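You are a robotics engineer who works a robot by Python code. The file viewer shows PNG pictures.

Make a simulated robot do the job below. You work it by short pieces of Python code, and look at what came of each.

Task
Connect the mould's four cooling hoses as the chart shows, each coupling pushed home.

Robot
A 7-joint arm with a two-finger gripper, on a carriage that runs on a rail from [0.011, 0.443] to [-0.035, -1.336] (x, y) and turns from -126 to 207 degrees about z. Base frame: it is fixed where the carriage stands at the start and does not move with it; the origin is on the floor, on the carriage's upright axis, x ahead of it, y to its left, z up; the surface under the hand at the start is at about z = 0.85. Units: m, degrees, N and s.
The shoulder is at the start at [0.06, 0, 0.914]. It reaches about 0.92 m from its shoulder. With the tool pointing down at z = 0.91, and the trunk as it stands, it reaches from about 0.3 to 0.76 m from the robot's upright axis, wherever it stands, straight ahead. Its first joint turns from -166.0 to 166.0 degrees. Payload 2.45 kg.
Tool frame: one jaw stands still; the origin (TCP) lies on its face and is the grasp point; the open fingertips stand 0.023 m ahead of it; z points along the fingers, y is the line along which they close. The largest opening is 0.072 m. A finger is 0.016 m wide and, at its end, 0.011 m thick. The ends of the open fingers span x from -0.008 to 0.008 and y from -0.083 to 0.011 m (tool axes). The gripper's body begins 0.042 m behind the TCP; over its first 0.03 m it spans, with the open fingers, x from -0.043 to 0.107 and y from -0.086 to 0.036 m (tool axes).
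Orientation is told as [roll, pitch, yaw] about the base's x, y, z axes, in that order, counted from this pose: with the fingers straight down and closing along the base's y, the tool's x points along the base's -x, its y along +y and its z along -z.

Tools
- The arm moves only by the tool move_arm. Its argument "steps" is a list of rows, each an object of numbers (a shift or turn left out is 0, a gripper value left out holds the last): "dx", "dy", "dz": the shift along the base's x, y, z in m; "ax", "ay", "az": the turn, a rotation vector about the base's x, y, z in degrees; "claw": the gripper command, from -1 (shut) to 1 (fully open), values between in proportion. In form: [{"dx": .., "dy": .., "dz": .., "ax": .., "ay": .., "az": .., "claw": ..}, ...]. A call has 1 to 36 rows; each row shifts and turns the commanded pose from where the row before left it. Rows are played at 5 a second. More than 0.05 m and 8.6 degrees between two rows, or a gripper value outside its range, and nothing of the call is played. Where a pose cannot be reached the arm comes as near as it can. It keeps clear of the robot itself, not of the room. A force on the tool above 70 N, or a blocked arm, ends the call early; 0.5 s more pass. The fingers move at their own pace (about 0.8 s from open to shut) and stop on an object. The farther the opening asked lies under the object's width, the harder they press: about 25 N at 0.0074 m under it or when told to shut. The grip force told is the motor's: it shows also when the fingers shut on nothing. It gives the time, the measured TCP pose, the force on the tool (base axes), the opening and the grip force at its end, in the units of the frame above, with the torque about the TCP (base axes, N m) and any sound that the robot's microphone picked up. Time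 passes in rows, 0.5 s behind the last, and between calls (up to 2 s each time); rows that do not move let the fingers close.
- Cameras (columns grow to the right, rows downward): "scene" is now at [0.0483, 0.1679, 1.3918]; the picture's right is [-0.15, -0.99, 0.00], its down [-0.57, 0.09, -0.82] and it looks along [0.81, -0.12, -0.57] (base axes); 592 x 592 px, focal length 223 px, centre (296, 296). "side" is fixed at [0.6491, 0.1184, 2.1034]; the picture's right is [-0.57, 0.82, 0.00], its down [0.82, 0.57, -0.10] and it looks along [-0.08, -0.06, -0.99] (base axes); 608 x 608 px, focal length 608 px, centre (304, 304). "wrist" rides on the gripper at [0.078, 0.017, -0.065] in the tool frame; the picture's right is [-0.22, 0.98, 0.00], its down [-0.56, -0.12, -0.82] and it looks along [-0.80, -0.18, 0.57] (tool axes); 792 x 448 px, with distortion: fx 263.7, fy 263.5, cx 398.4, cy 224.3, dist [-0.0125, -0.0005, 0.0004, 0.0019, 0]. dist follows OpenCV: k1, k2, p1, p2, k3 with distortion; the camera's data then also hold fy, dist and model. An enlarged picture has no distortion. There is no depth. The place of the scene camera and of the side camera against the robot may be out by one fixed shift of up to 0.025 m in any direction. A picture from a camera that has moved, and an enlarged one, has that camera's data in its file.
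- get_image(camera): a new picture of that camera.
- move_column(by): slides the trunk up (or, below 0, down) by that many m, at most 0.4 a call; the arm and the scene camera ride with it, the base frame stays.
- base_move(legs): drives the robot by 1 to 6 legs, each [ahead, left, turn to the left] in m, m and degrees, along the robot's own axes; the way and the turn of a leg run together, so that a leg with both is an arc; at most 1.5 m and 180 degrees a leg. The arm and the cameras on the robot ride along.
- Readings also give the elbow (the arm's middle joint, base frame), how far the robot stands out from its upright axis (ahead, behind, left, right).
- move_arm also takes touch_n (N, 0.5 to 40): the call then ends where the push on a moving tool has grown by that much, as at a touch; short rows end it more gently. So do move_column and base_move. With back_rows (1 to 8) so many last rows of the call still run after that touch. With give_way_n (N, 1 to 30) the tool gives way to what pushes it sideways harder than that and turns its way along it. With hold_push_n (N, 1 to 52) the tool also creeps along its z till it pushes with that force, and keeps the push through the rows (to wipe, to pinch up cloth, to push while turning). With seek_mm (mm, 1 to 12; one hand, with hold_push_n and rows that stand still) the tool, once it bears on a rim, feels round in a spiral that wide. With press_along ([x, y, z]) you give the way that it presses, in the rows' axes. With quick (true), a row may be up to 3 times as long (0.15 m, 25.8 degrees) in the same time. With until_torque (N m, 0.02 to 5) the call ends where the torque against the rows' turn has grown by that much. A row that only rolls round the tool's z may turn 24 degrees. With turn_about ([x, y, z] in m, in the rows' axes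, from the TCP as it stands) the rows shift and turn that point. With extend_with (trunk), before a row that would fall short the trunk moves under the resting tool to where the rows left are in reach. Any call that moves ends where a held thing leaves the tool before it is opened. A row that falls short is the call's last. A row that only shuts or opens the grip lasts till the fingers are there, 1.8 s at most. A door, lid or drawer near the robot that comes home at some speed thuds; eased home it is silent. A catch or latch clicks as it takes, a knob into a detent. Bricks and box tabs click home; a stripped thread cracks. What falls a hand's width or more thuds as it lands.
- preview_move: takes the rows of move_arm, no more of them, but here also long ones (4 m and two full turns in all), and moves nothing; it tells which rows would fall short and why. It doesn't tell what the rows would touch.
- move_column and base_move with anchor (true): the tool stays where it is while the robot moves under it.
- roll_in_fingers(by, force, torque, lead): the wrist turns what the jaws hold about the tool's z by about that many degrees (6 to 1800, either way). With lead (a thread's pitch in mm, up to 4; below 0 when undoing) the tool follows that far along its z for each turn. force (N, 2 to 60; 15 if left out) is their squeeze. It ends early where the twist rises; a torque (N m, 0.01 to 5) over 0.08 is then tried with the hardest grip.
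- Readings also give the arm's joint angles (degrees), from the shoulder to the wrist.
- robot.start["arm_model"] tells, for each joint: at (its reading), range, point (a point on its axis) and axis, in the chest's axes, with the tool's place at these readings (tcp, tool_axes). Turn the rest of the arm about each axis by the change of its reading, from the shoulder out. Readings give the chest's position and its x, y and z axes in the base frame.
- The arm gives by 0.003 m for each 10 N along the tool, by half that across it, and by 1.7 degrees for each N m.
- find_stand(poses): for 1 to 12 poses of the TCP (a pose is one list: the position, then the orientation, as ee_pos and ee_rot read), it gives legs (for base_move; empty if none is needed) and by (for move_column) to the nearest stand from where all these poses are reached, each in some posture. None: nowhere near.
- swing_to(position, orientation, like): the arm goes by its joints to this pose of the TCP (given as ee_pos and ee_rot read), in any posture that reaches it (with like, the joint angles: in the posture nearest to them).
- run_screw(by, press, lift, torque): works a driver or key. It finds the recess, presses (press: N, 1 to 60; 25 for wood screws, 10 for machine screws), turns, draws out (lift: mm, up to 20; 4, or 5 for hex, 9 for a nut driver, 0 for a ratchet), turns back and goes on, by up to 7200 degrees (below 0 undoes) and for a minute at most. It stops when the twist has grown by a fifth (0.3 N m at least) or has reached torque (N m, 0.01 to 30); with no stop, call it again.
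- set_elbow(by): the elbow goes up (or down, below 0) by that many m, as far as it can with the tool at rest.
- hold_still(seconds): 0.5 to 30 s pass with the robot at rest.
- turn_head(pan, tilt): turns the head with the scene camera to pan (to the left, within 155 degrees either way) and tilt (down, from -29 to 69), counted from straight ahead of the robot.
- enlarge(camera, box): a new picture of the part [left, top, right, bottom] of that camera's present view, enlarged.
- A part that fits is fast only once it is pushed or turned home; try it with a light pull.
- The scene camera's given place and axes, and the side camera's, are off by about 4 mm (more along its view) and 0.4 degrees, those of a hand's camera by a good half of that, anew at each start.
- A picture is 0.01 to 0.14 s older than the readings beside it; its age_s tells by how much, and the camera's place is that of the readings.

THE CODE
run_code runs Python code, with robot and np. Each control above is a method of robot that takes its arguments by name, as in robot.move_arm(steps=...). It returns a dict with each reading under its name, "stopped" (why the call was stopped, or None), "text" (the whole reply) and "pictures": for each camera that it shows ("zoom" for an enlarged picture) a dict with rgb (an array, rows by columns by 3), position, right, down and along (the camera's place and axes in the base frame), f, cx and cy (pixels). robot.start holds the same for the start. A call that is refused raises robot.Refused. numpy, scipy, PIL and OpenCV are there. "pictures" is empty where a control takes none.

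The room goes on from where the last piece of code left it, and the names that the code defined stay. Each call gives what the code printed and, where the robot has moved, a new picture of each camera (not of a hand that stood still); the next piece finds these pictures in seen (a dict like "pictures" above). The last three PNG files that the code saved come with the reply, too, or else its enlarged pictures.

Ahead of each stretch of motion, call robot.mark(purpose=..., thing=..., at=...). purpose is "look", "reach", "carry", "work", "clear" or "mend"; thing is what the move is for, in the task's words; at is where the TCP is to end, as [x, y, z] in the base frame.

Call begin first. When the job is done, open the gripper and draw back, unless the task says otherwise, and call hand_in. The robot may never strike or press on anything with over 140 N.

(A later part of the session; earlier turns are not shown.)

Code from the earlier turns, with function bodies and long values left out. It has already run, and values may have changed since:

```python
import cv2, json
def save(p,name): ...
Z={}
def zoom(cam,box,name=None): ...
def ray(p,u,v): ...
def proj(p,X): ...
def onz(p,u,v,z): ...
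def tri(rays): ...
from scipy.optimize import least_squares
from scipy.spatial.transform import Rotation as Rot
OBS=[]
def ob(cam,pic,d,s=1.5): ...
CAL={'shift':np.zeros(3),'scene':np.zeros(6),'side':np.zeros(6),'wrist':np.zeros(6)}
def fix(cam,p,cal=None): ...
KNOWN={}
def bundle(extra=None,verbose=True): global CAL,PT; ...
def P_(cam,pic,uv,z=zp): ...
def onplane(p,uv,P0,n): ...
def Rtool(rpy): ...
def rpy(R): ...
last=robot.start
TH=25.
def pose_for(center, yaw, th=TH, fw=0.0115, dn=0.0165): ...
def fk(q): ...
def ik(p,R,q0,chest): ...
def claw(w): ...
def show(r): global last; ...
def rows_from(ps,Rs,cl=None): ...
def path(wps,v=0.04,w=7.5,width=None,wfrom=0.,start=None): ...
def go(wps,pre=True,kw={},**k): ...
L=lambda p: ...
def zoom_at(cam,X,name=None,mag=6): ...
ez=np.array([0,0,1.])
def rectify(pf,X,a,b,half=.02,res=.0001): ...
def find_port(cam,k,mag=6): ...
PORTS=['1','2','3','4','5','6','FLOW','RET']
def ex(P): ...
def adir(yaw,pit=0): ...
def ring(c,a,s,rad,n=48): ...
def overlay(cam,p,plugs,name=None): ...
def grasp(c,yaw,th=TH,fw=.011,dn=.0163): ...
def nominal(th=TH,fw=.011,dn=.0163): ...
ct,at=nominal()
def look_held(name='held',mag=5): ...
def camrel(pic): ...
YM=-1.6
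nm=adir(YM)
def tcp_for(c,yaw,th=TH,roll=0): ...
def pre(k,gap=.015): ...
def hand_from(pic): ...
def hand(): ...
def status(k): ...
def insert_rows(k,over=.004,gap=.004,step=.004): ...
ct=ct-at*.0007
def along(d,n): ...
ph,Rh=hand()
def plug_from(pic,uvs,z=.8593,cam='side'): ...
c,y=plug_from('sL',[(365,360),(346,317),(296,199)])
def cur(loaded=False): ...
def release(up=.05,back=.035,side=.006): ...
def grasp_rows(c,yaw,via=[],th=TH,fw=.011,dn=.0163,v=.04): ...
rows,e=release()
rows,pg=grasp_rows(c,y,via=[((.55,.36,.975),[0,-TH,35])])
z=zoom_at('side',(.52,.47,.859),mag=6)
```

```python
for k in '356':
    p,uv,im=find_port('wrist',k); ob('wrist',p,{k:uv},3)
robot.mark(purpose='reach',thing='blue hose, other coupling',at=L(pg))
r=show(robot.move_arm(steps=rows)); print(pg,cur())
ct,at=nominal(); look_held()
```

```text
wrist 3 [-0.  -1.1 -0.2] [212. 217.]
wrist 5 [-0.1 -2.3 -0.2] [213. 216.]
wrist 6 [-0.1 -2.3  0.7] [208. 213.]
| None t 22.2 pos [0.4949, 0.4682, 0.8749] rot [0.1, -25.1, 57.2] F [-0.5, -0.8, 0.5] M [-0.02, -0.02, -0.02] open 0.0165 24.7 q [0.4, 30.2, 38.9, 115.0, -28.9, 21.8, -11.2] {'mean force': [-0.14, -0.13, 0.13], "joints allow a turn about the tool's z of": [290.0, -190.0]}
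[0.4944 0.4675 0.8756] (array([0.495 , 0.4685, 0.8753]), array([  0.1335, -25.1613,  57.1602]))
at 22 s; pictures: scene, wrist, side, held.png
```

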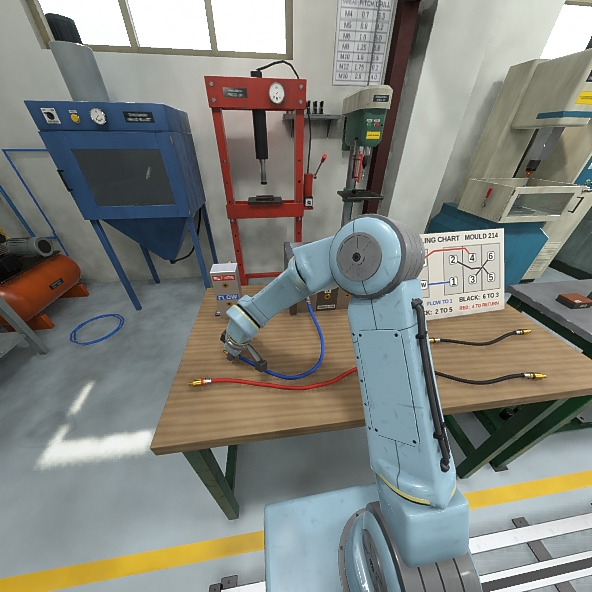

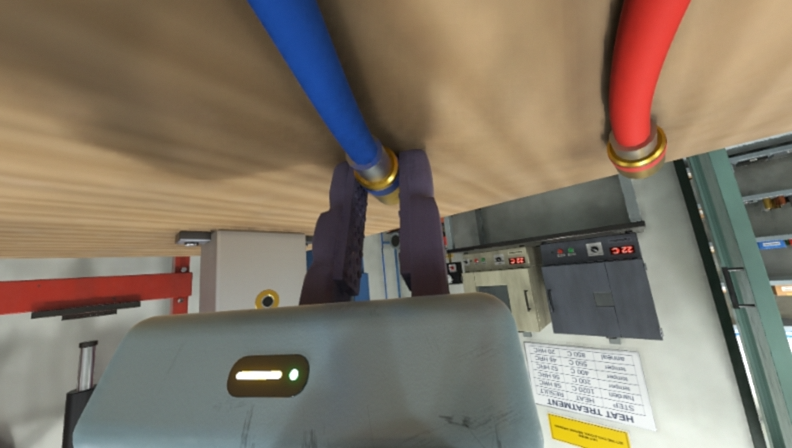

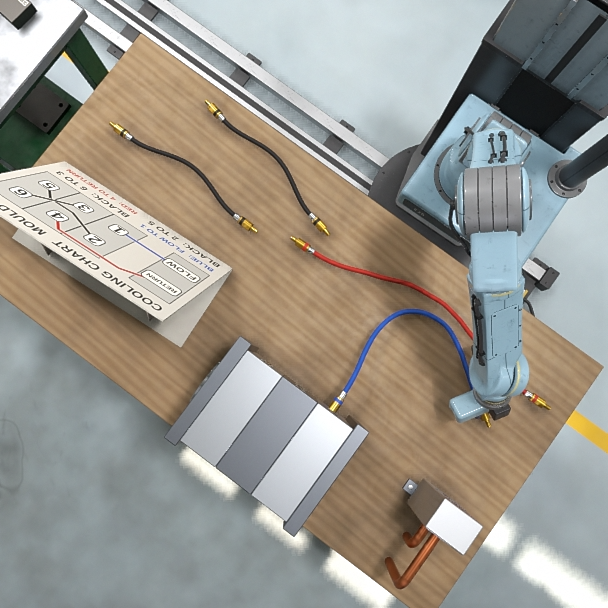

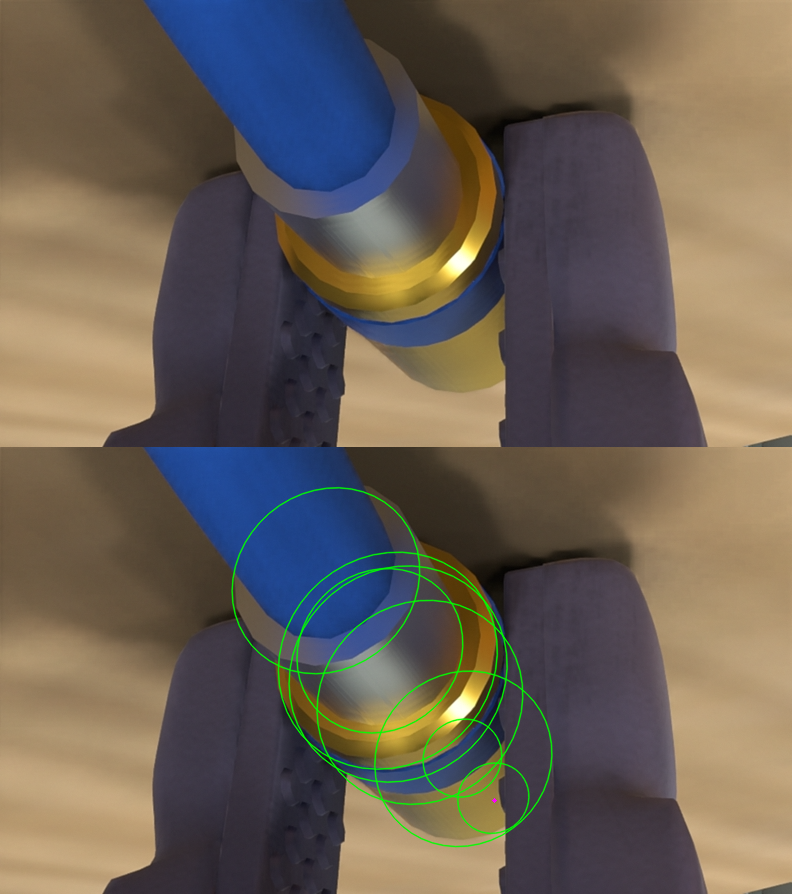

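```python
def bundle2(extra=None,verbose=PORTS):
    global CAL,PT,VIEW
    names=[k for k in dict.fromkeys(o[2] for o in OBS) if k not in KNOWN and sum(o[2]==k for o in OBS)>1]
    vk=lambda o:(o[0],)+tuple(np.round(o[1]['position'],4))
    views=[v for v in dict.fromkeys(vk(o) for o in OBS) if v[0]!='side']; nv=len(views)
    X0=[PT[k] if k in PT else tri([ray(fix(o[0],o[1]),*o[3]) for o in OBS if o[2]==k])[0] for k in names]
    vi=[views.index(vk(o)) if o[0]!='side' else -1 for o in OBS]
    ci=np.array([['scene','side','wrist'].index(o[0]) for o in OBS])
    Rc=[]
    for o in OBS:
        U,_,Vt=np.linalg.svd(np.array([o[1]['right'],o[1]['down'],o[1]['along']]).T);Rc.append(U@Vt)
    Rc=np.array(Rc);Pc=np.array([o[1]['position'] for o in OBS]);F=np.array([o[1]['f'] for o in OBS]);C=np.array([[o[1]['cx'],o[1]['cy']] for o in OBS])
    UV=np.array([o[3] for o in OBS]);SG=np.array([o[4] for o in OBS])
    vi=np.array([-1 if (o[0]=='wrist' and o[2] in KNOWN) else v for o,v in zip(OBS,vi)])
    ok=np.array([o[2] in names or o[2] in KNOWN for o in OBS])
    def un(x): return {'shift':x[:3],'scene':x[3:9],'side':x[9:15],'wrist':x[15:21]},x[21:21+6*nv].reshape(-1,6),{**KNOWN,**dict(zip(names,x[21+6*nv:].reshape(-1,3)))}
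    def res(x):
        cal,V,P=un(x); c=x[3:21].reshape(3,6)[ci]+np.vstack([V,np.zeros(6)])[vi]
        pos=Pc+np.einsum('nij,nj->ni',Rc,c[:,:3])+np.outer(ci<2,x[:3]); R2=Rc@Rot.from_rotvec(c[:,3:]).as_matrix()
        d=np.einsum('nji,nj->ni',R2,np.array([P.get(o[2],np.zeros(3)) for o in OBS])-pos)
        r=list((((F[:,None]*d[:,:2]/d[:,2:]+C)-UV)/SG[:,None])[ok].ravel()); a=np.radians(.3); b=np.radians(.1)
        r+=list(cal['shift']/.015)+list(cal['scene']/[.003,.003,.005,a,a,a])+list(cal['side']/[.003,.003,.005,a,a,a])+list(cal['wrist']/np.array([.003,.003,.004,a,a,a])/.55)+list((V/[.0006,.0006,.0006,b,b,b]).ravel())
        if extra: r+=list(extra(P))
        return np.array(r)
    s=least_squares(res,np.r_[CAL['shift'],CAL['scene'],CAL['side'],CAL['wrist'],np.zeros(6*nv),np.ravel(X0)],x_scale=.003)
    CAL,V,PT=un(s.x); VIEW=dict(zip(views,V)); sd=np.sqrt(np.diag(np.linalg.inv(s.jac.T@s.jac)))[21+6*nv:].reshape(-1,3)
    print('rms',np.sqrt(np.mean(s.fun**2)),'max',np.abs(s.fun).max(),CAL['wrist'])
    for i,k in enumerate(names):
        if k in verbose: print(k,PT[k],sd[i])
p,uv,im=find_port('wrist','FLOW'); save(im,'a.png')
bundle2(ex,PORTS+['blueRt','nearLt','farLt','redRt','redLt'])
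UP=np.array([0,0,.0005])
ct=ct-at*.0005
robot.mark(purpose='carry',thing='blue hose coupling to FLOW',at=L(tcp_for(pre('FLOW'),YM)[0]))
r=go([tcp_for((.555,.483,.902),25),tcp_for(pre('FLOW',.016)+UP,YM)],v=.03,start=cur())
def check(k):
    status(k); ph,Rh=hand()
    z=zoom_at('wrist',ph+Rh@ct+nm*.002,mag=4.5); Z['held']=z; im=overlay('wrist',z,[(ph+Rh@ct,Rh@at)]); pf=fix('wrist',z)
    for rad in (.0105,.0055):
        uv=np.array([proj(pf,X) for X in ring(PT[k],nm,0,rad)]); cv2.polylines(im,[(uv*16).astype('i4')],False,(0,255,255),1,cv2.LINE_AA,4)
    save(np.vstack([z['rgb'],im]),'held.png')
    z=zoom_at('side',ph+Rh@ct+nm*.025,mag=12); Z['sp']=z; im=overlay('side',z,[(ph+Rh@ct,Rh@at)]); pf=fix('side',z)
    uv=np.array([proj(pf,PT[k]),proj(pf,PT[k]-nm*.06)]); cv2.polylines(im,[(uv*16).astype('i4')],False,(0,255,255),1,cv2.LINE_AA,4)
    uv=np.array([proj(pf,X) for X in ring(PT[k],nm,0,.0105)]); cv2.polylines(im,[(uv*16).astype('i4')],False,(0,255,255),1,cv2.LINE_AA,4)
    save(np.hstack([z['rgb'],im]),'b.png')
check('FLOW')
```

```text
wrist FLOW [ 0.   0.5 -0.3] [165. 201.]
rms 0.3953065369327121 max 1.482314248740181 [-0.0015 -0.0012  0.0013 -0.0011  0.0015  0.0006]
1 [0.6764 0.2158 0.9139] [0.001  0.0008 0.0008]
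2 [0.6764 0.2158 0.9891] [0.001  0.0008 0.0007]
3 [0.6745 0.141  0.9138] [0.0009 0.0007 0.0007]
4 [0.6745 0.1409 0.9891] [0.0009 0.0007 0.0007]
5 [0.6723 0.066  0.9139] [0.0007 0.0008 0.0007]
6 [0.6722 0.066  0.9892] [0.0007 0.0008 0.0007]
blueRt [ 0.5108 -0.0755  0.859 ] [0.0006 0.0007 0.0008]
farLt [ 0.4683 -0.1121  0.8598] [0.0006 0.0007 0.0008]
redRt [ 0.4367 -0.0513  0.859 ] [0.0006 0.0006 0.0008]
nearLt [0.3881 0.0121 0.8597] [0.0007 0.0006 0.0007]
redLt [0.4237 0.5772 0.8594] [0.0015 0.0014 0.0011]
FLOW [0.684  0.4859 0.9138] [0.0016 0.0012 0.0013]
RET [0.684  0.4859 0.9889] [0.0016 0.0012 0.0012]
| None t 24.8 pos [0.6276, 0.4948, 0.93] rot [0.1, -24.7, -1.6] F [-0.1, -0.3, -1.6] M [-0.02, 0.01, 0.08] open 0.017 25.1 q [-31.2, 36.8, 2.2, 81.6, -35.3, 49.9, 35.0] {"joints allow a turn about the tool's z of": [240.0, -220.0]}
FLOW shoulder gap mm 32.2 tip lateral 0.1 up 0.3 yaw 0.1 pitch -0.3
at 25 s; pictures: scene, wrist, side, a.png, held.png, b.png
```

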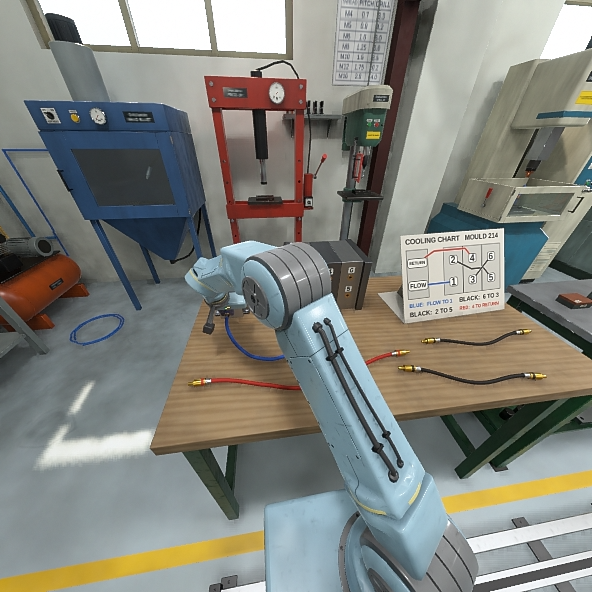

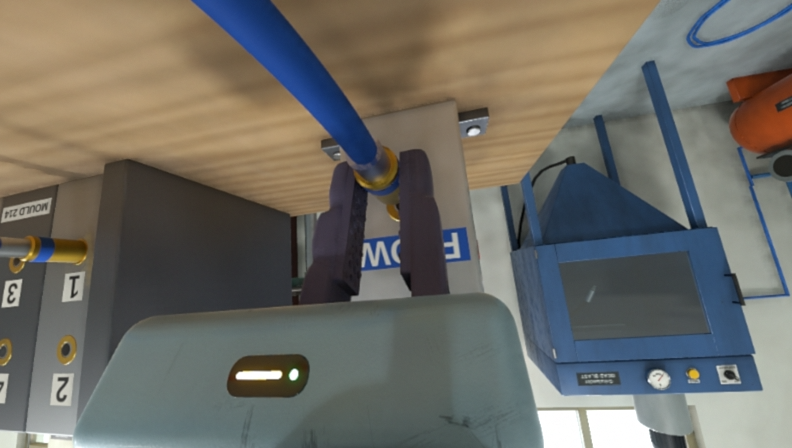

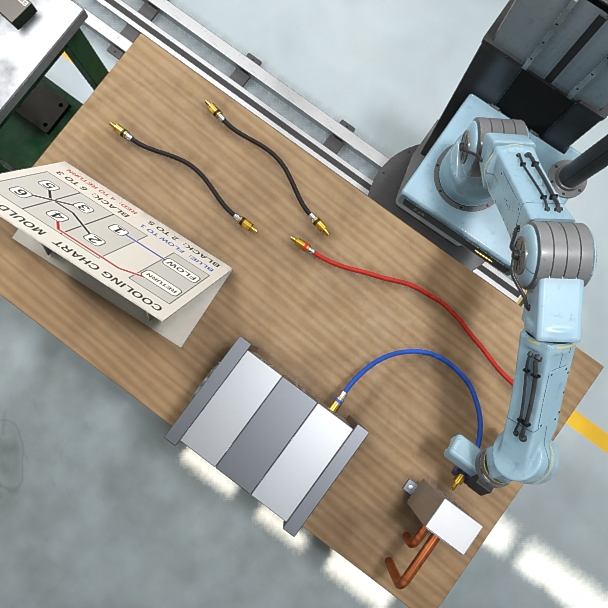

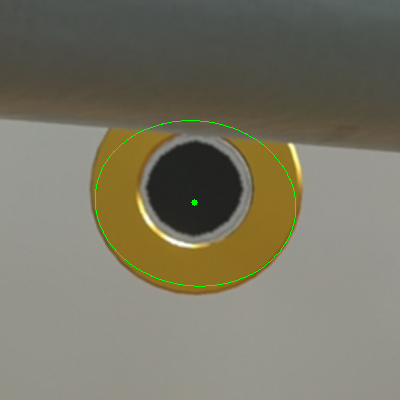

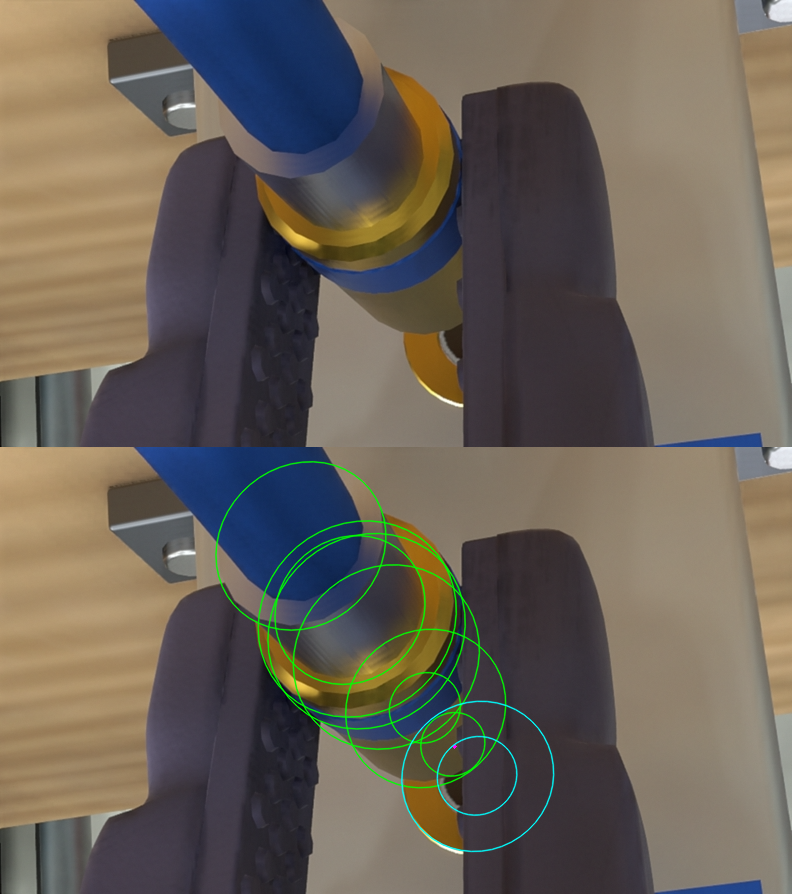

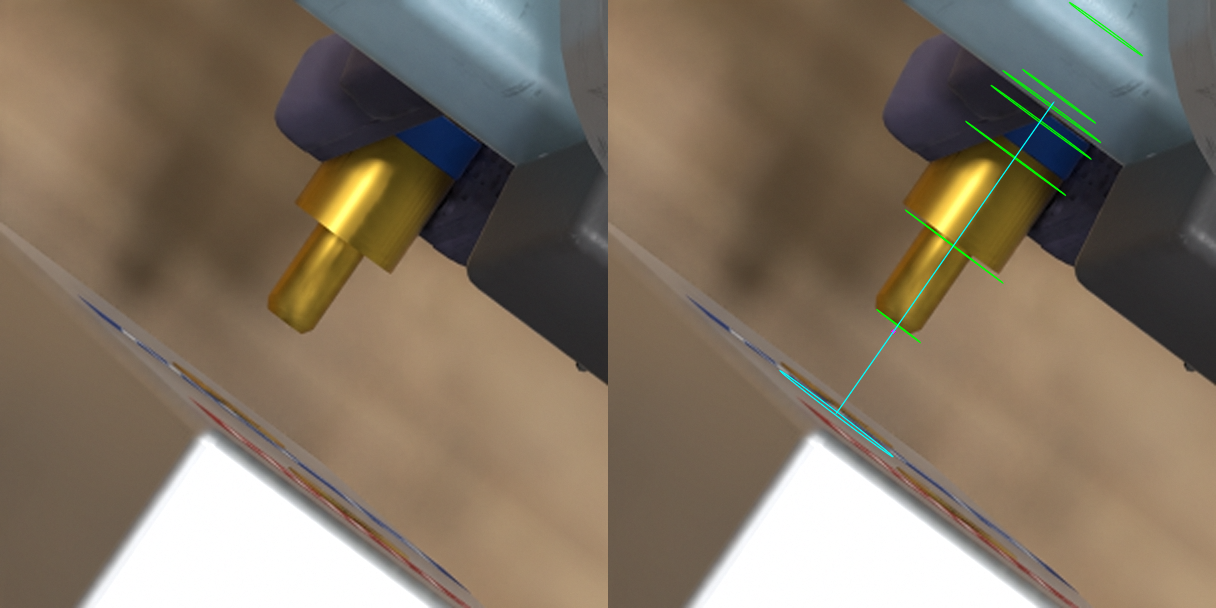

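```python
def push_home(k,thing,off=np.zeros(3),over=.0065):
    sv=PT[k].copy(); PT[k]=sv+off; rows,pe=insert_rows(k,over=over); PT[k]=sv
    robot.mark(purpose='work',thing=thing,at=L(pe))
    r=show(robot.move_arm(steps=rows+[{}],touch_n=32)); status(k)
    if 'snap' in str(r.get('heard')):
        pull(k); return True
    return False
def pull(k):
    f=-np.array(last.get('mean force',last['wrist_force']))@nm
    r=show(robot.move_arm(steps=along(-(max(f,0)+7)*.00037,2)+[{},{}])); status(k)
print(push_home('FLOW','blue hose coupling into FLOW',UP))
check('FLOW')
```

```text
| None t 27.0 pos [0.6587, 0.4948, 0.932] rot [0.1, -24.6, -2.1] F [-16.4, -1.4, 0.8] M [-0.04, 0.18, -0.15] open 0.017 25.3 q [-29.4, 41.0, 2.7, 73.4, -34.9, 54.2, 30.4] {"joints allow a turn about the tool's z of": [210.0, -210.0], 'heard': 'snap'}
FLOW shoulder gap mm 0.8 tip lateral -0.6 up 1.0 yaw -0.3 pitch -0.4
| None t 27.9 pos [0.6584, 0.4944, 0.9315] rot [0.2, -25.5, -1.6] F [2.9, 1.5, 1.6] M [0.02, -0.1, 0.17] open 0.0164 24.5 q [-29.6, 40.4, 2.4, 74.8, -35.1, 52.3, 31.4] {'mean force': [3.15, 2.4, 0.87], "joints allow a turn about the tool's z of": [220.0, -220.0]}
FLOW shoulder gap mm 0.6 tip lateral -0.8 up 1.4 yaw 0.3 pitch 0.4
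True
FLOW shoulder gap mm 0.6 tip lateral -0.8 up 1.4 yaw 0.3 pitch 0.4
at 28 s; pictures: scene, wrist, side, held.png, b.png
```

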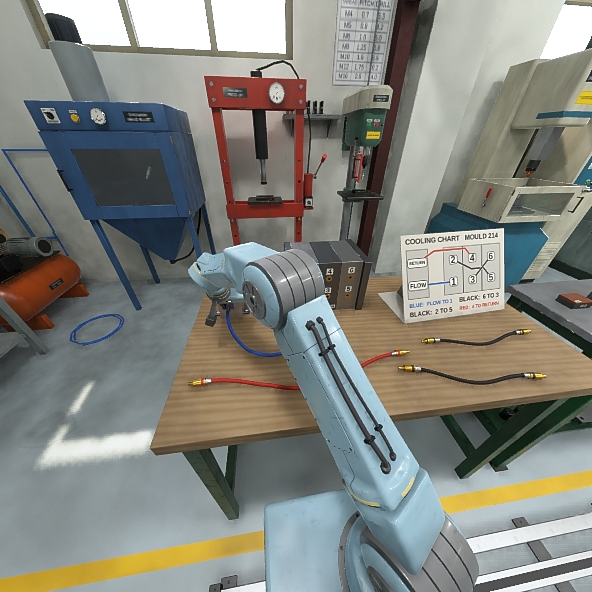

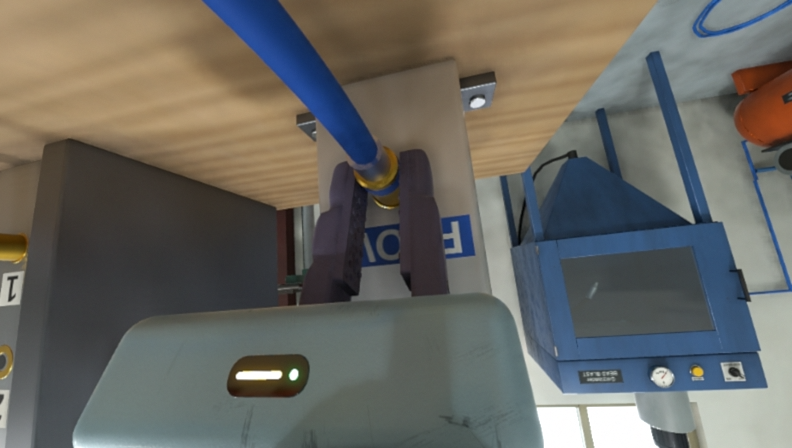

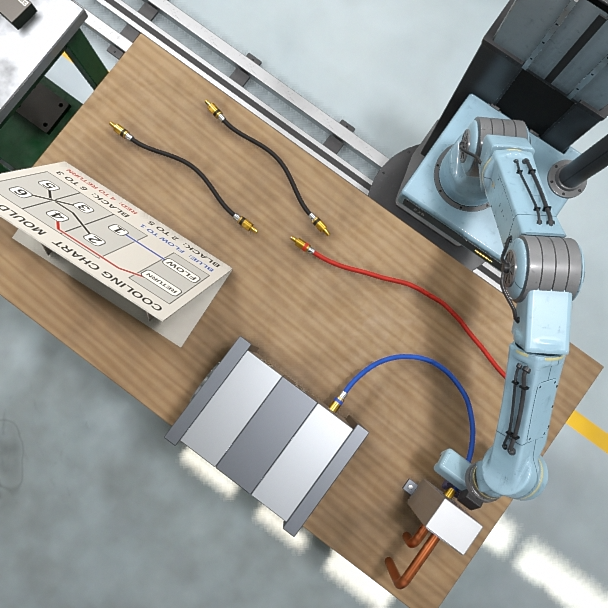

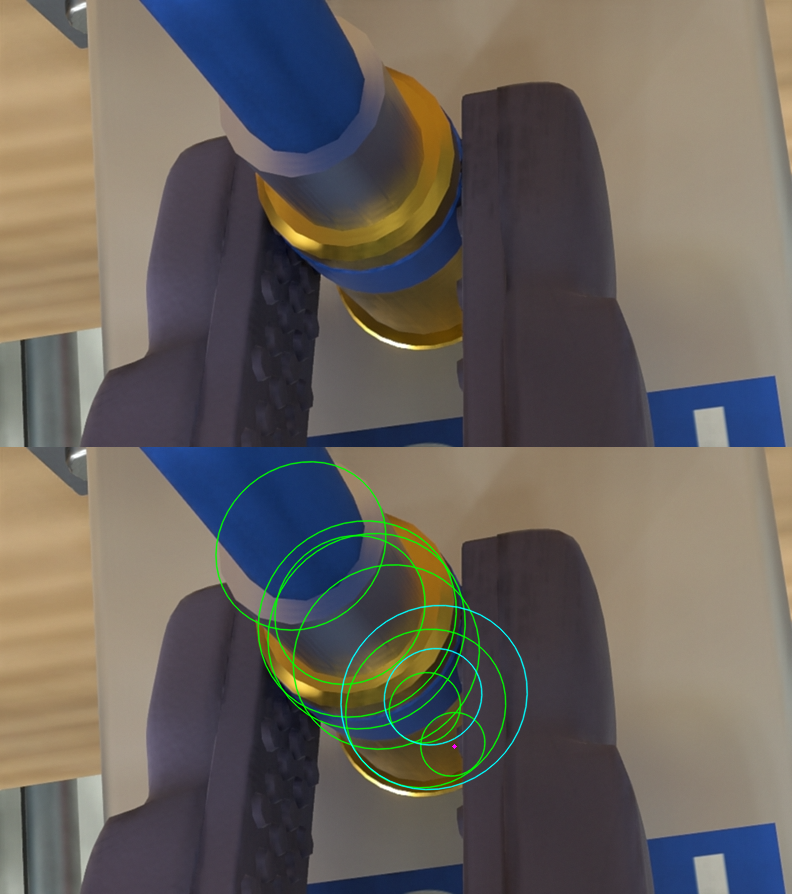

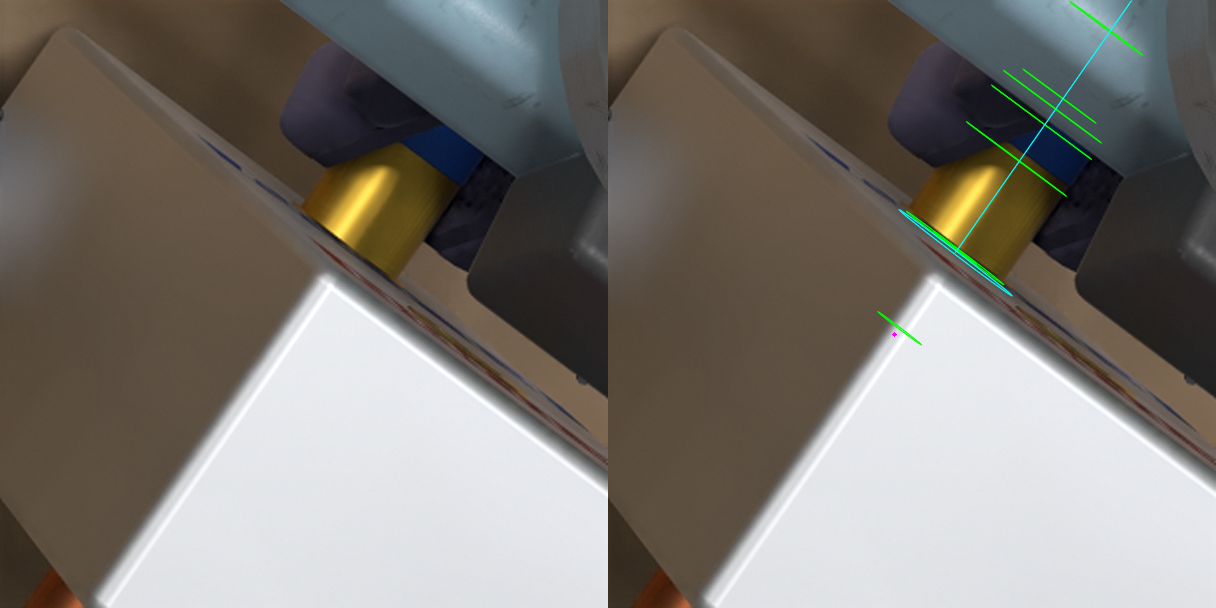

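```python
def pull(k):
    f=-np.array(last.get('mean force',last['wrist_force']))@nm
    r=show(robot.move_arm(steps=along(-(max(f,0)+8)*.0004,2)+[{},{}])); status(k)
rows,e=release()
robot.mark(purpose='clear',thing='blue hose coupling in FLOW',at=L(e))
show(robot.move_arm(steps=rows))
ch=np.array(last['chest position'])
for c_,yw,th in [((.47,-.07,.86),-110,25),((.42,-.03,.86),-135,20),((.43,.07,.87),-135,0),((.43,.07,.86),-135,25),((.39,.15,.87),-160,0),((.39,.15,.86),-160,25),((.37,.21,.87),-180,0),((.37,.21,.86),-180,25)]:
    p,r_=pose_for(c_,yw,th); q=np.array([4.7,29.6,-17.2,108.7,-37.4,43.2,79.9]); 
    for s in np.linspace(0,1,6)[1:]:
        q,e=ik(p*s+(1-s)*np.array([.5187,-.035,.875]),Rtool(np.array(r_)*s+(1-s)*np.array([0,-25,-90])),q,ch)
    print(c_,yw,th,q.round(0),round(e,1))
zoom('scene',[200,270,340,410],'a'); zoom('side',[320,335,500,515],'b')
```

```text
| None t 29.5 pos [0.6232, 0.5023, 0.9799] rot [0.2, -25.5, -1.6] F [-0.5, 0.2, 0.2] M [-0.01, -0.05, -0.02] open 0.0354 0.0 q [-32.1, 34.3, 2.1, 77.3, -35.9, 57.0, 30.9] {"joints allow a turn about the tool's z of": [240.0, -210.0]}
(0.47, -0.07, 0.86) -110 25 [  6.  30. -22. 108. -34.  51.  88.] 0.0
(0.42, -0.03, 0.86) -135 20 [  4.  27. -24. 114. -26.  57. 102.] 0.0
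(0.43, 0.07, 0.87) -135 0 [  6.  18. -13. 122.  -7.  48. 100.] 0.0
(0.43, 0.07, 0.86) -135 25 [-11.  26. -24. 116. -30.  64. 115.] 0.0
(0.39, 0.15, 0.87) -160 0 [ -9.  12. -18. 132.  -5.  43. 136.] 0.0
(0.39, 0.15, 0.86) -160 25 [-18.  23. -25. 121. -21.  71. 135.] 0.0
(0.37, 0.21, 0.87) -180 0 [-21.   9. -20. 136.  -6.  42. 166.] 0.0
(0.37, 0.21, 0.86) -180 25 [-23.  22. -25. 124. -11.  72. 151.] 0.0
at 30 s; pictures: scene, wrist, side, a.png, b.png
```

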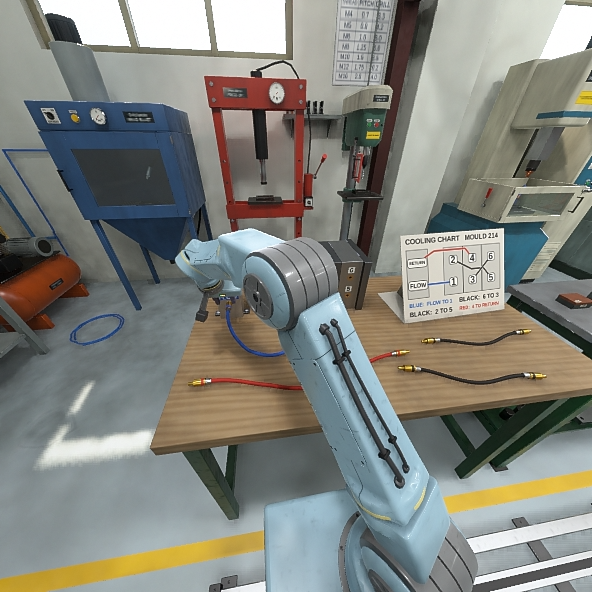

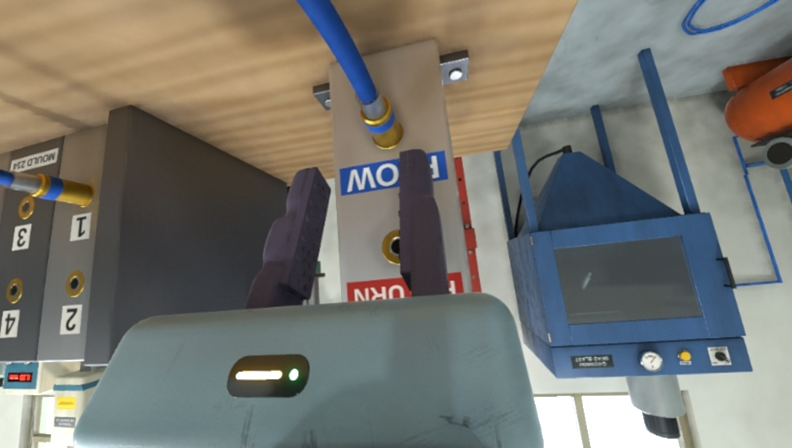

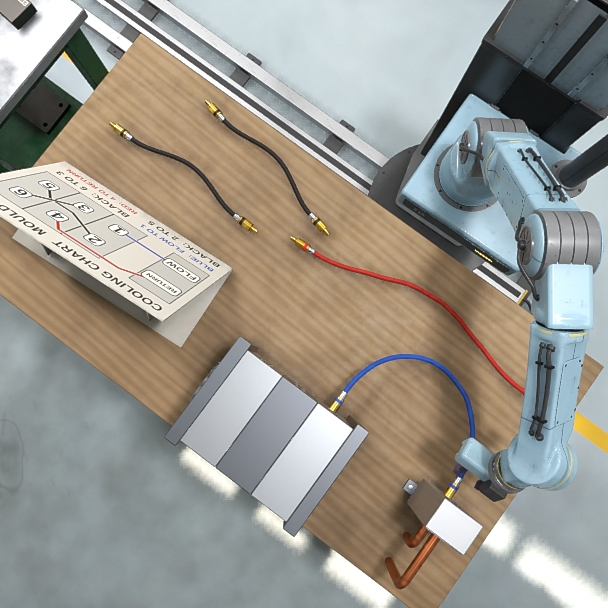

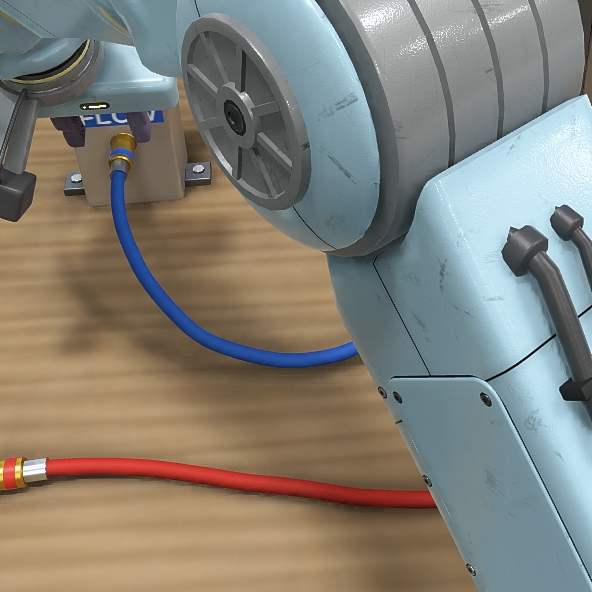

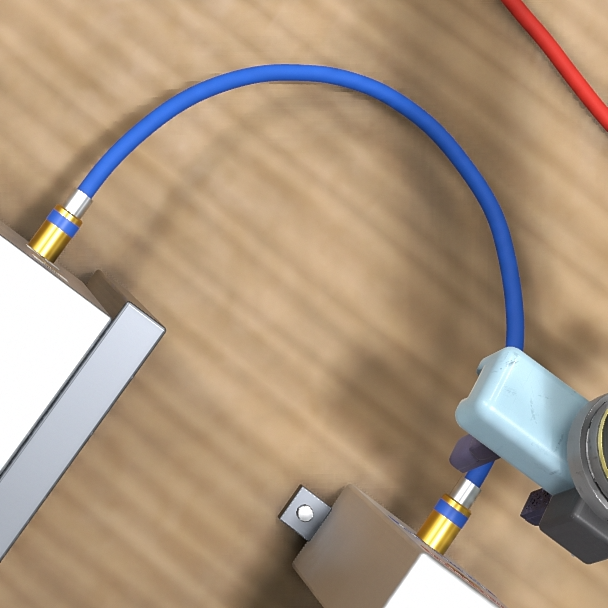

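```python
c=PT['redLt']-adir(90.8)*.030; c[2]=.8593; y=90.8
z=zoom_at('side',c,'sL',mag=8); a=overlay('side',z,[(c,adir(y))])
z=zoom_at('scene',c,mag=10); b=overlay('scene',z,[(c,adir(y))])
save(np.hstack([a[:592],b]),'a.png')
rows,pg=grasp_rows(c,y,via=[((.52,.525,.985),[0,-TH,50])])
print(len(rows),robot.preview_move(steps=rows)['text'])
```

```text
20 every row is in reach
at 30 s; pictures: scene, wrist, side, sL.png, a.png
```

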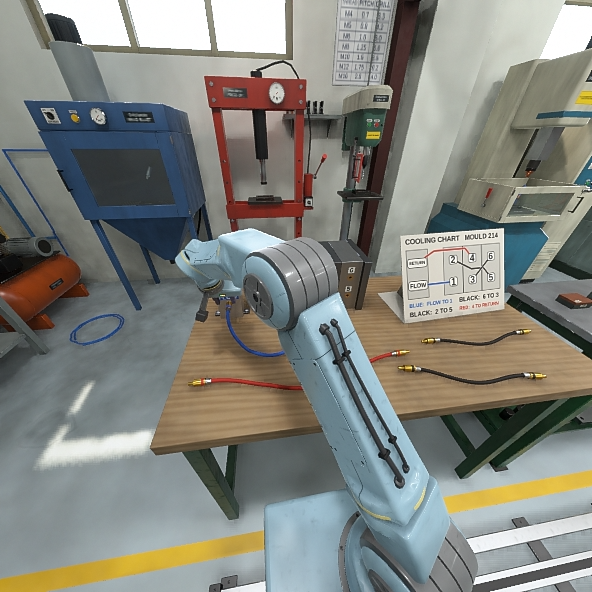

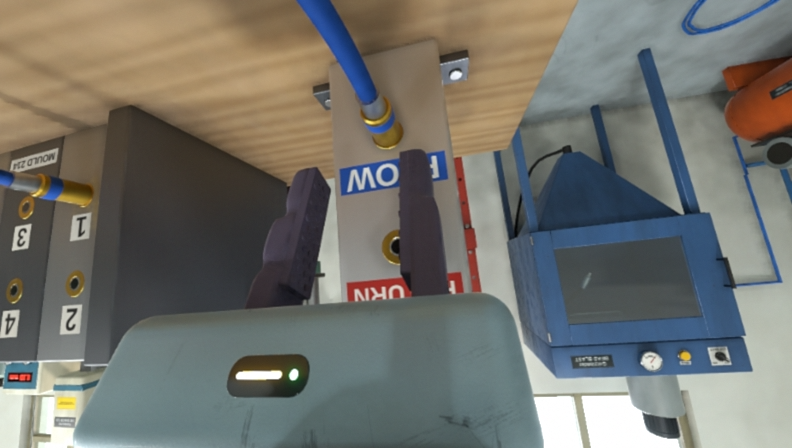

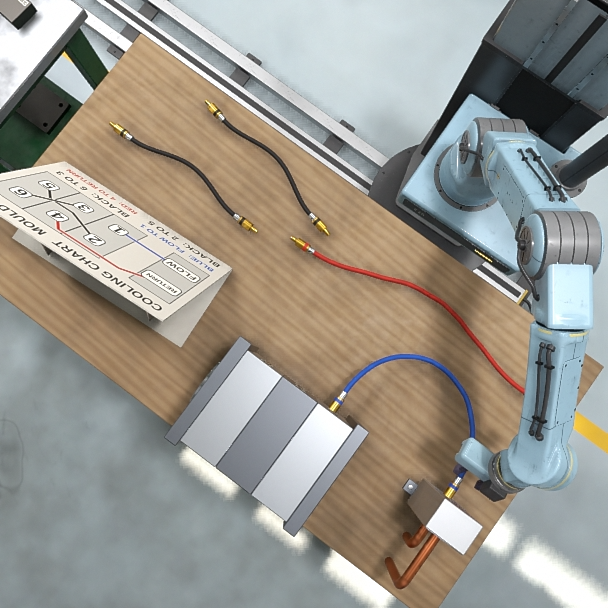

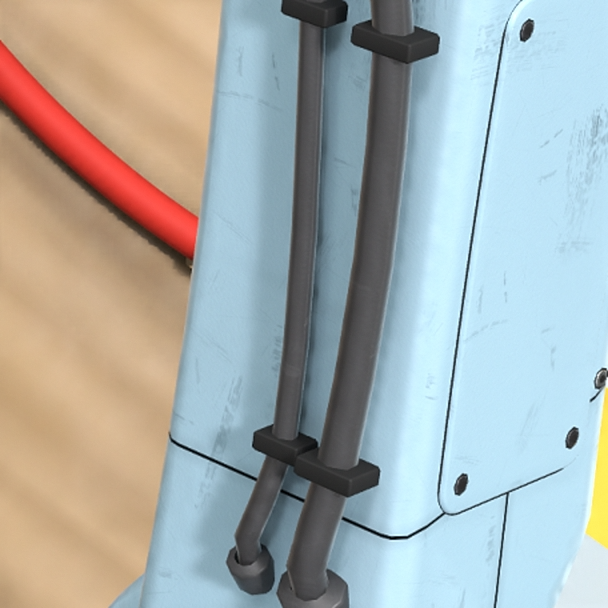

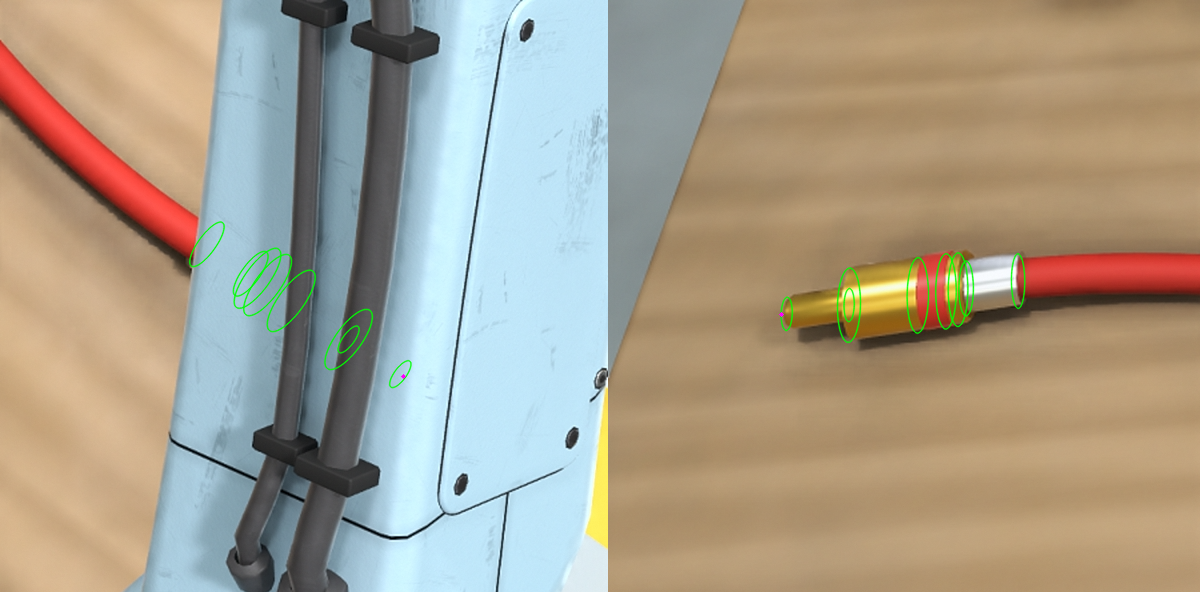

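```python
robot.mark(purpose='reach',thing='red hose coupling',at=L(pg))
r=show(robot.move_arm(steps=rows)); print(pg,cur())
ct,at=nominal(); ct=ct-at*.0005; look_held('a')
if not r['stopped'] and .015<r['opening']<.0185:
    robot.mark(purpose='carry',thing='red hose coupling to RETURN',at=L(tcp_for(pre('RET'),YM)[0]))
    r=go([tcp_for((.46,.555,.925),68),tcp_for((.56,.52,.98),25),tcp_for(pre('RET',.016)+UP,YM)],v=.03,start=cur())
    check('RET')
```

```text
| None t 34.1 pos [0.4162, 0.5364, 0.8758] rot [0.0, -24.8, 90.5] F [0.7, 0.2, -0.5] M [0.03, -0.02, -0.03] open 0.0167 25.3 q [-2.8, 32.9, 47.2, 114.8, -19.4, 28.7, -46.1] {'mean force': [0.48, -0.25, -0.16], "joints allow a turn about the tool's z of": [350.0, -160.0]}
[0.4153 0.5361 0.8756] (array([0.4156, 0.5359, 0.8762]), array([ -0.0707, -24.7736,  90.5629]))
| None t 37.8 pos [0.6266, 0.4956, 1.0052] rot [-0.1, -25.0, -1.5] F [0.1, 0.2, -1.6] M [-0.02, 0.01, 0.03] open 0.0167 24.8 q [-32.3, 33.6, 0.6, 73.9, -34.6, 61.8, 26.0] {"joints allow a turn about the tool's z of": [240.0, -210.0]}
RET shoulder gap mm 31.7 tip lateral 0.2 up 1.0 yaw 0.2 pitch -0.1
at 38 s; pictures: scene, wrist, side, a.png, held.png, b.png
```

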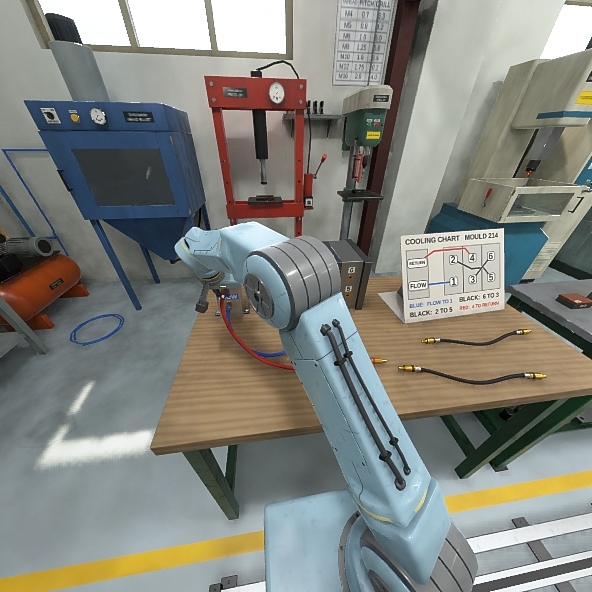

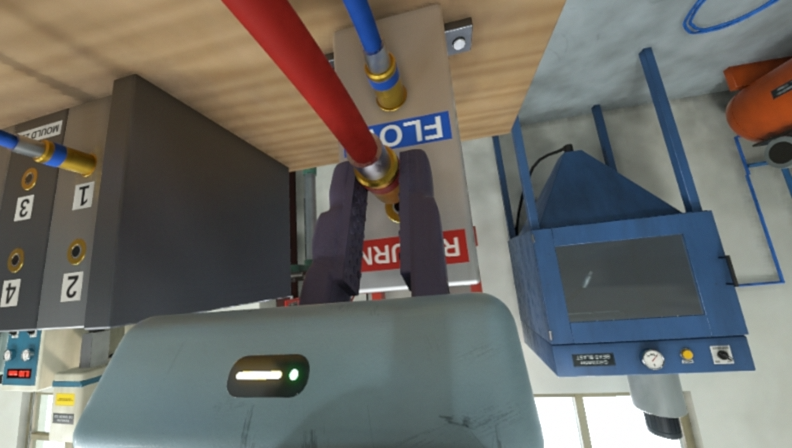

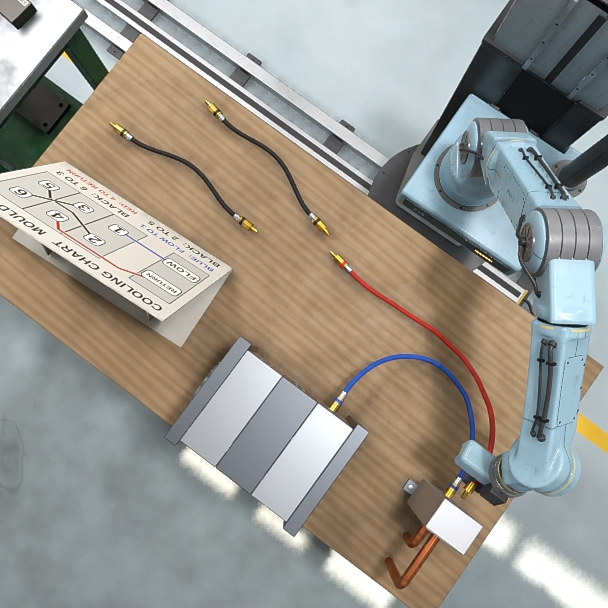

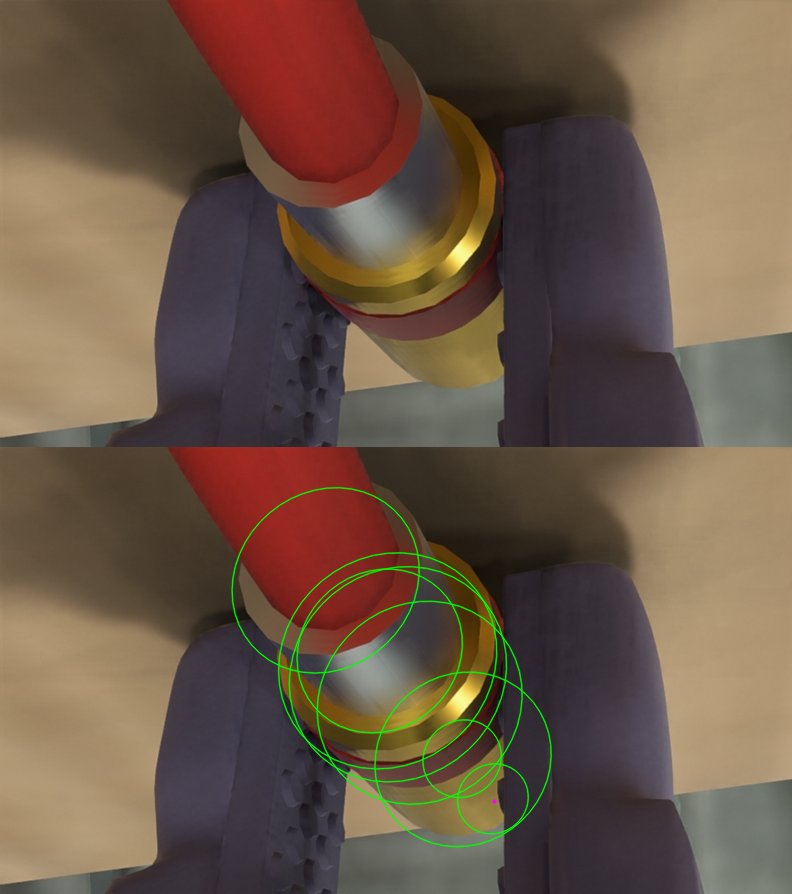

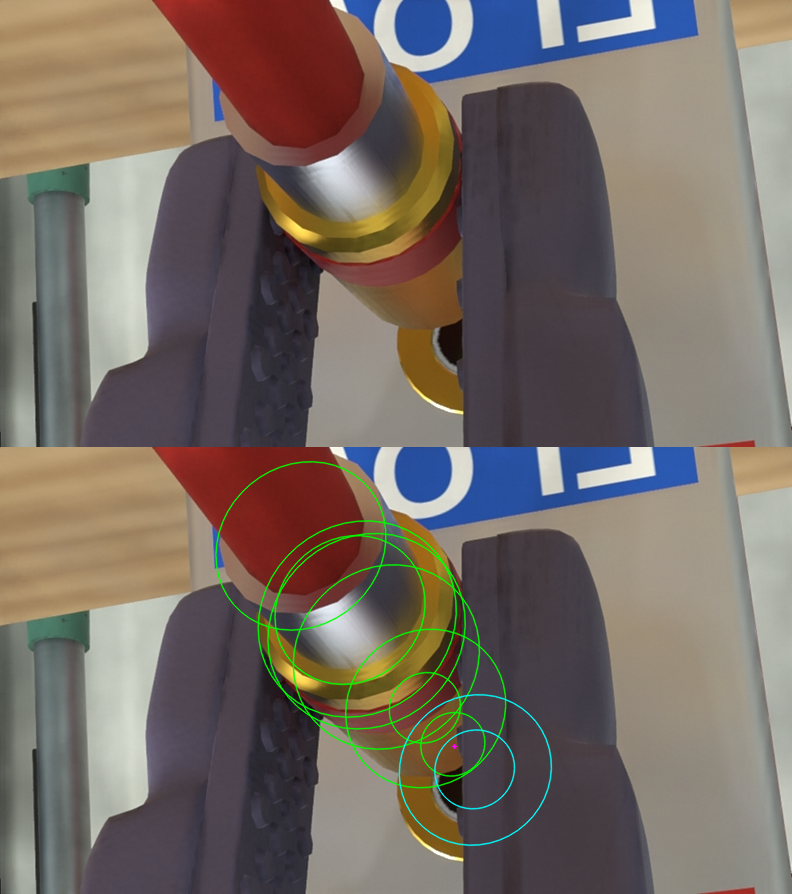

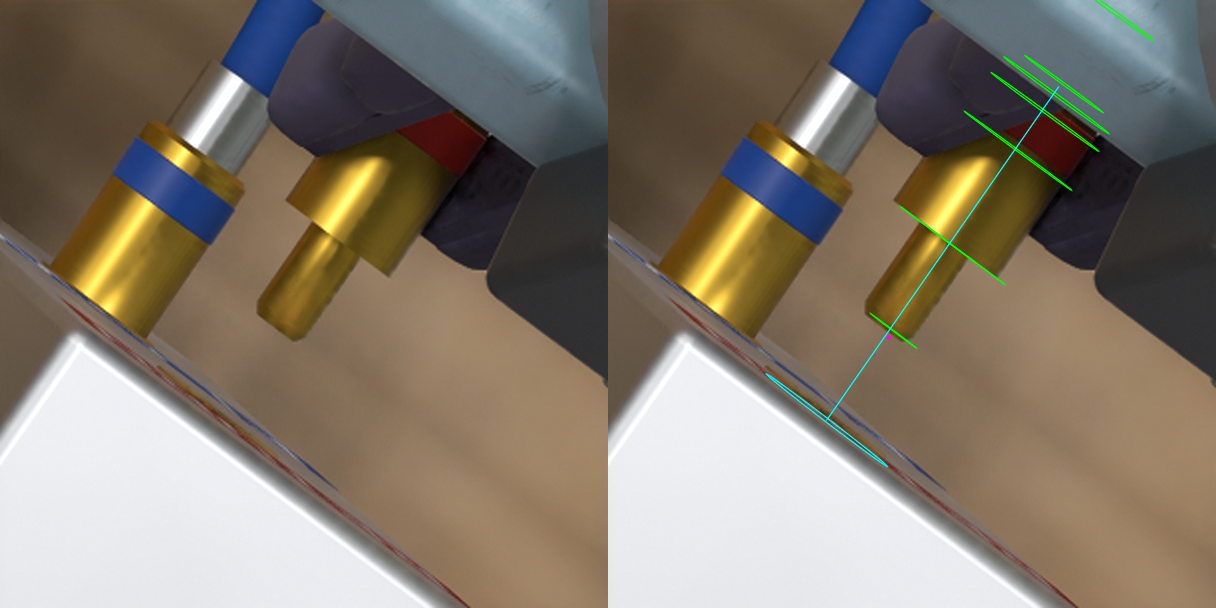

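```python
print(push_home('RET','red hose coupling into RETURN',np.array([0,0,.0026])))
check('RET')
zoom('side',[225,190,375,340],'sm')
```

```text
| None t 40.0 pos [0.6591, 0.4953, 1.0072] rot [-0.2, -24.3, -2.2] F [-17.8, -3.2, -1.2] M [-0.03, 0.26, -0.22] open 0.0167 24.4 q [-30.6, 38.6, 0.6, 64.4, -34.6, 67.6, 21.1] {"joints allow a turn about the tool's z of": [230.0, -200.0], 'heard': 'snap'}
RET shoulder gap mm 0.9 tip lateral 0.7 up 2.0 yaw -0.6 pitch -0.7
| None t 40.9 pos [0.6564, 0.4952, 1.0067] rot [0.0, -25.5, -1.5] F [11.8, 3.1, 0.1] M [0.03, -0.2, 0.19] open 0.0167 24.8 q [-30.8, 37.4, 0.6, 66.7, -34.5, 64.5, 22.3] {'mean force': [9.65, 2.68, 0.39], "joints allow a turn about the tool's z of": [230.0, -200.0]}
RET shoulder gap mm 1.3 tip lateral -0.9 up 2.2 yaw 0.2 pitch 0.6
True
RET shoulder gap mm 1.3 tip lateral -0.9 up 2.2 yaw 0.2 pitch 0.6
at 41 s; pictures: scene, wrist, side, held.png, b.png, sm.png
```

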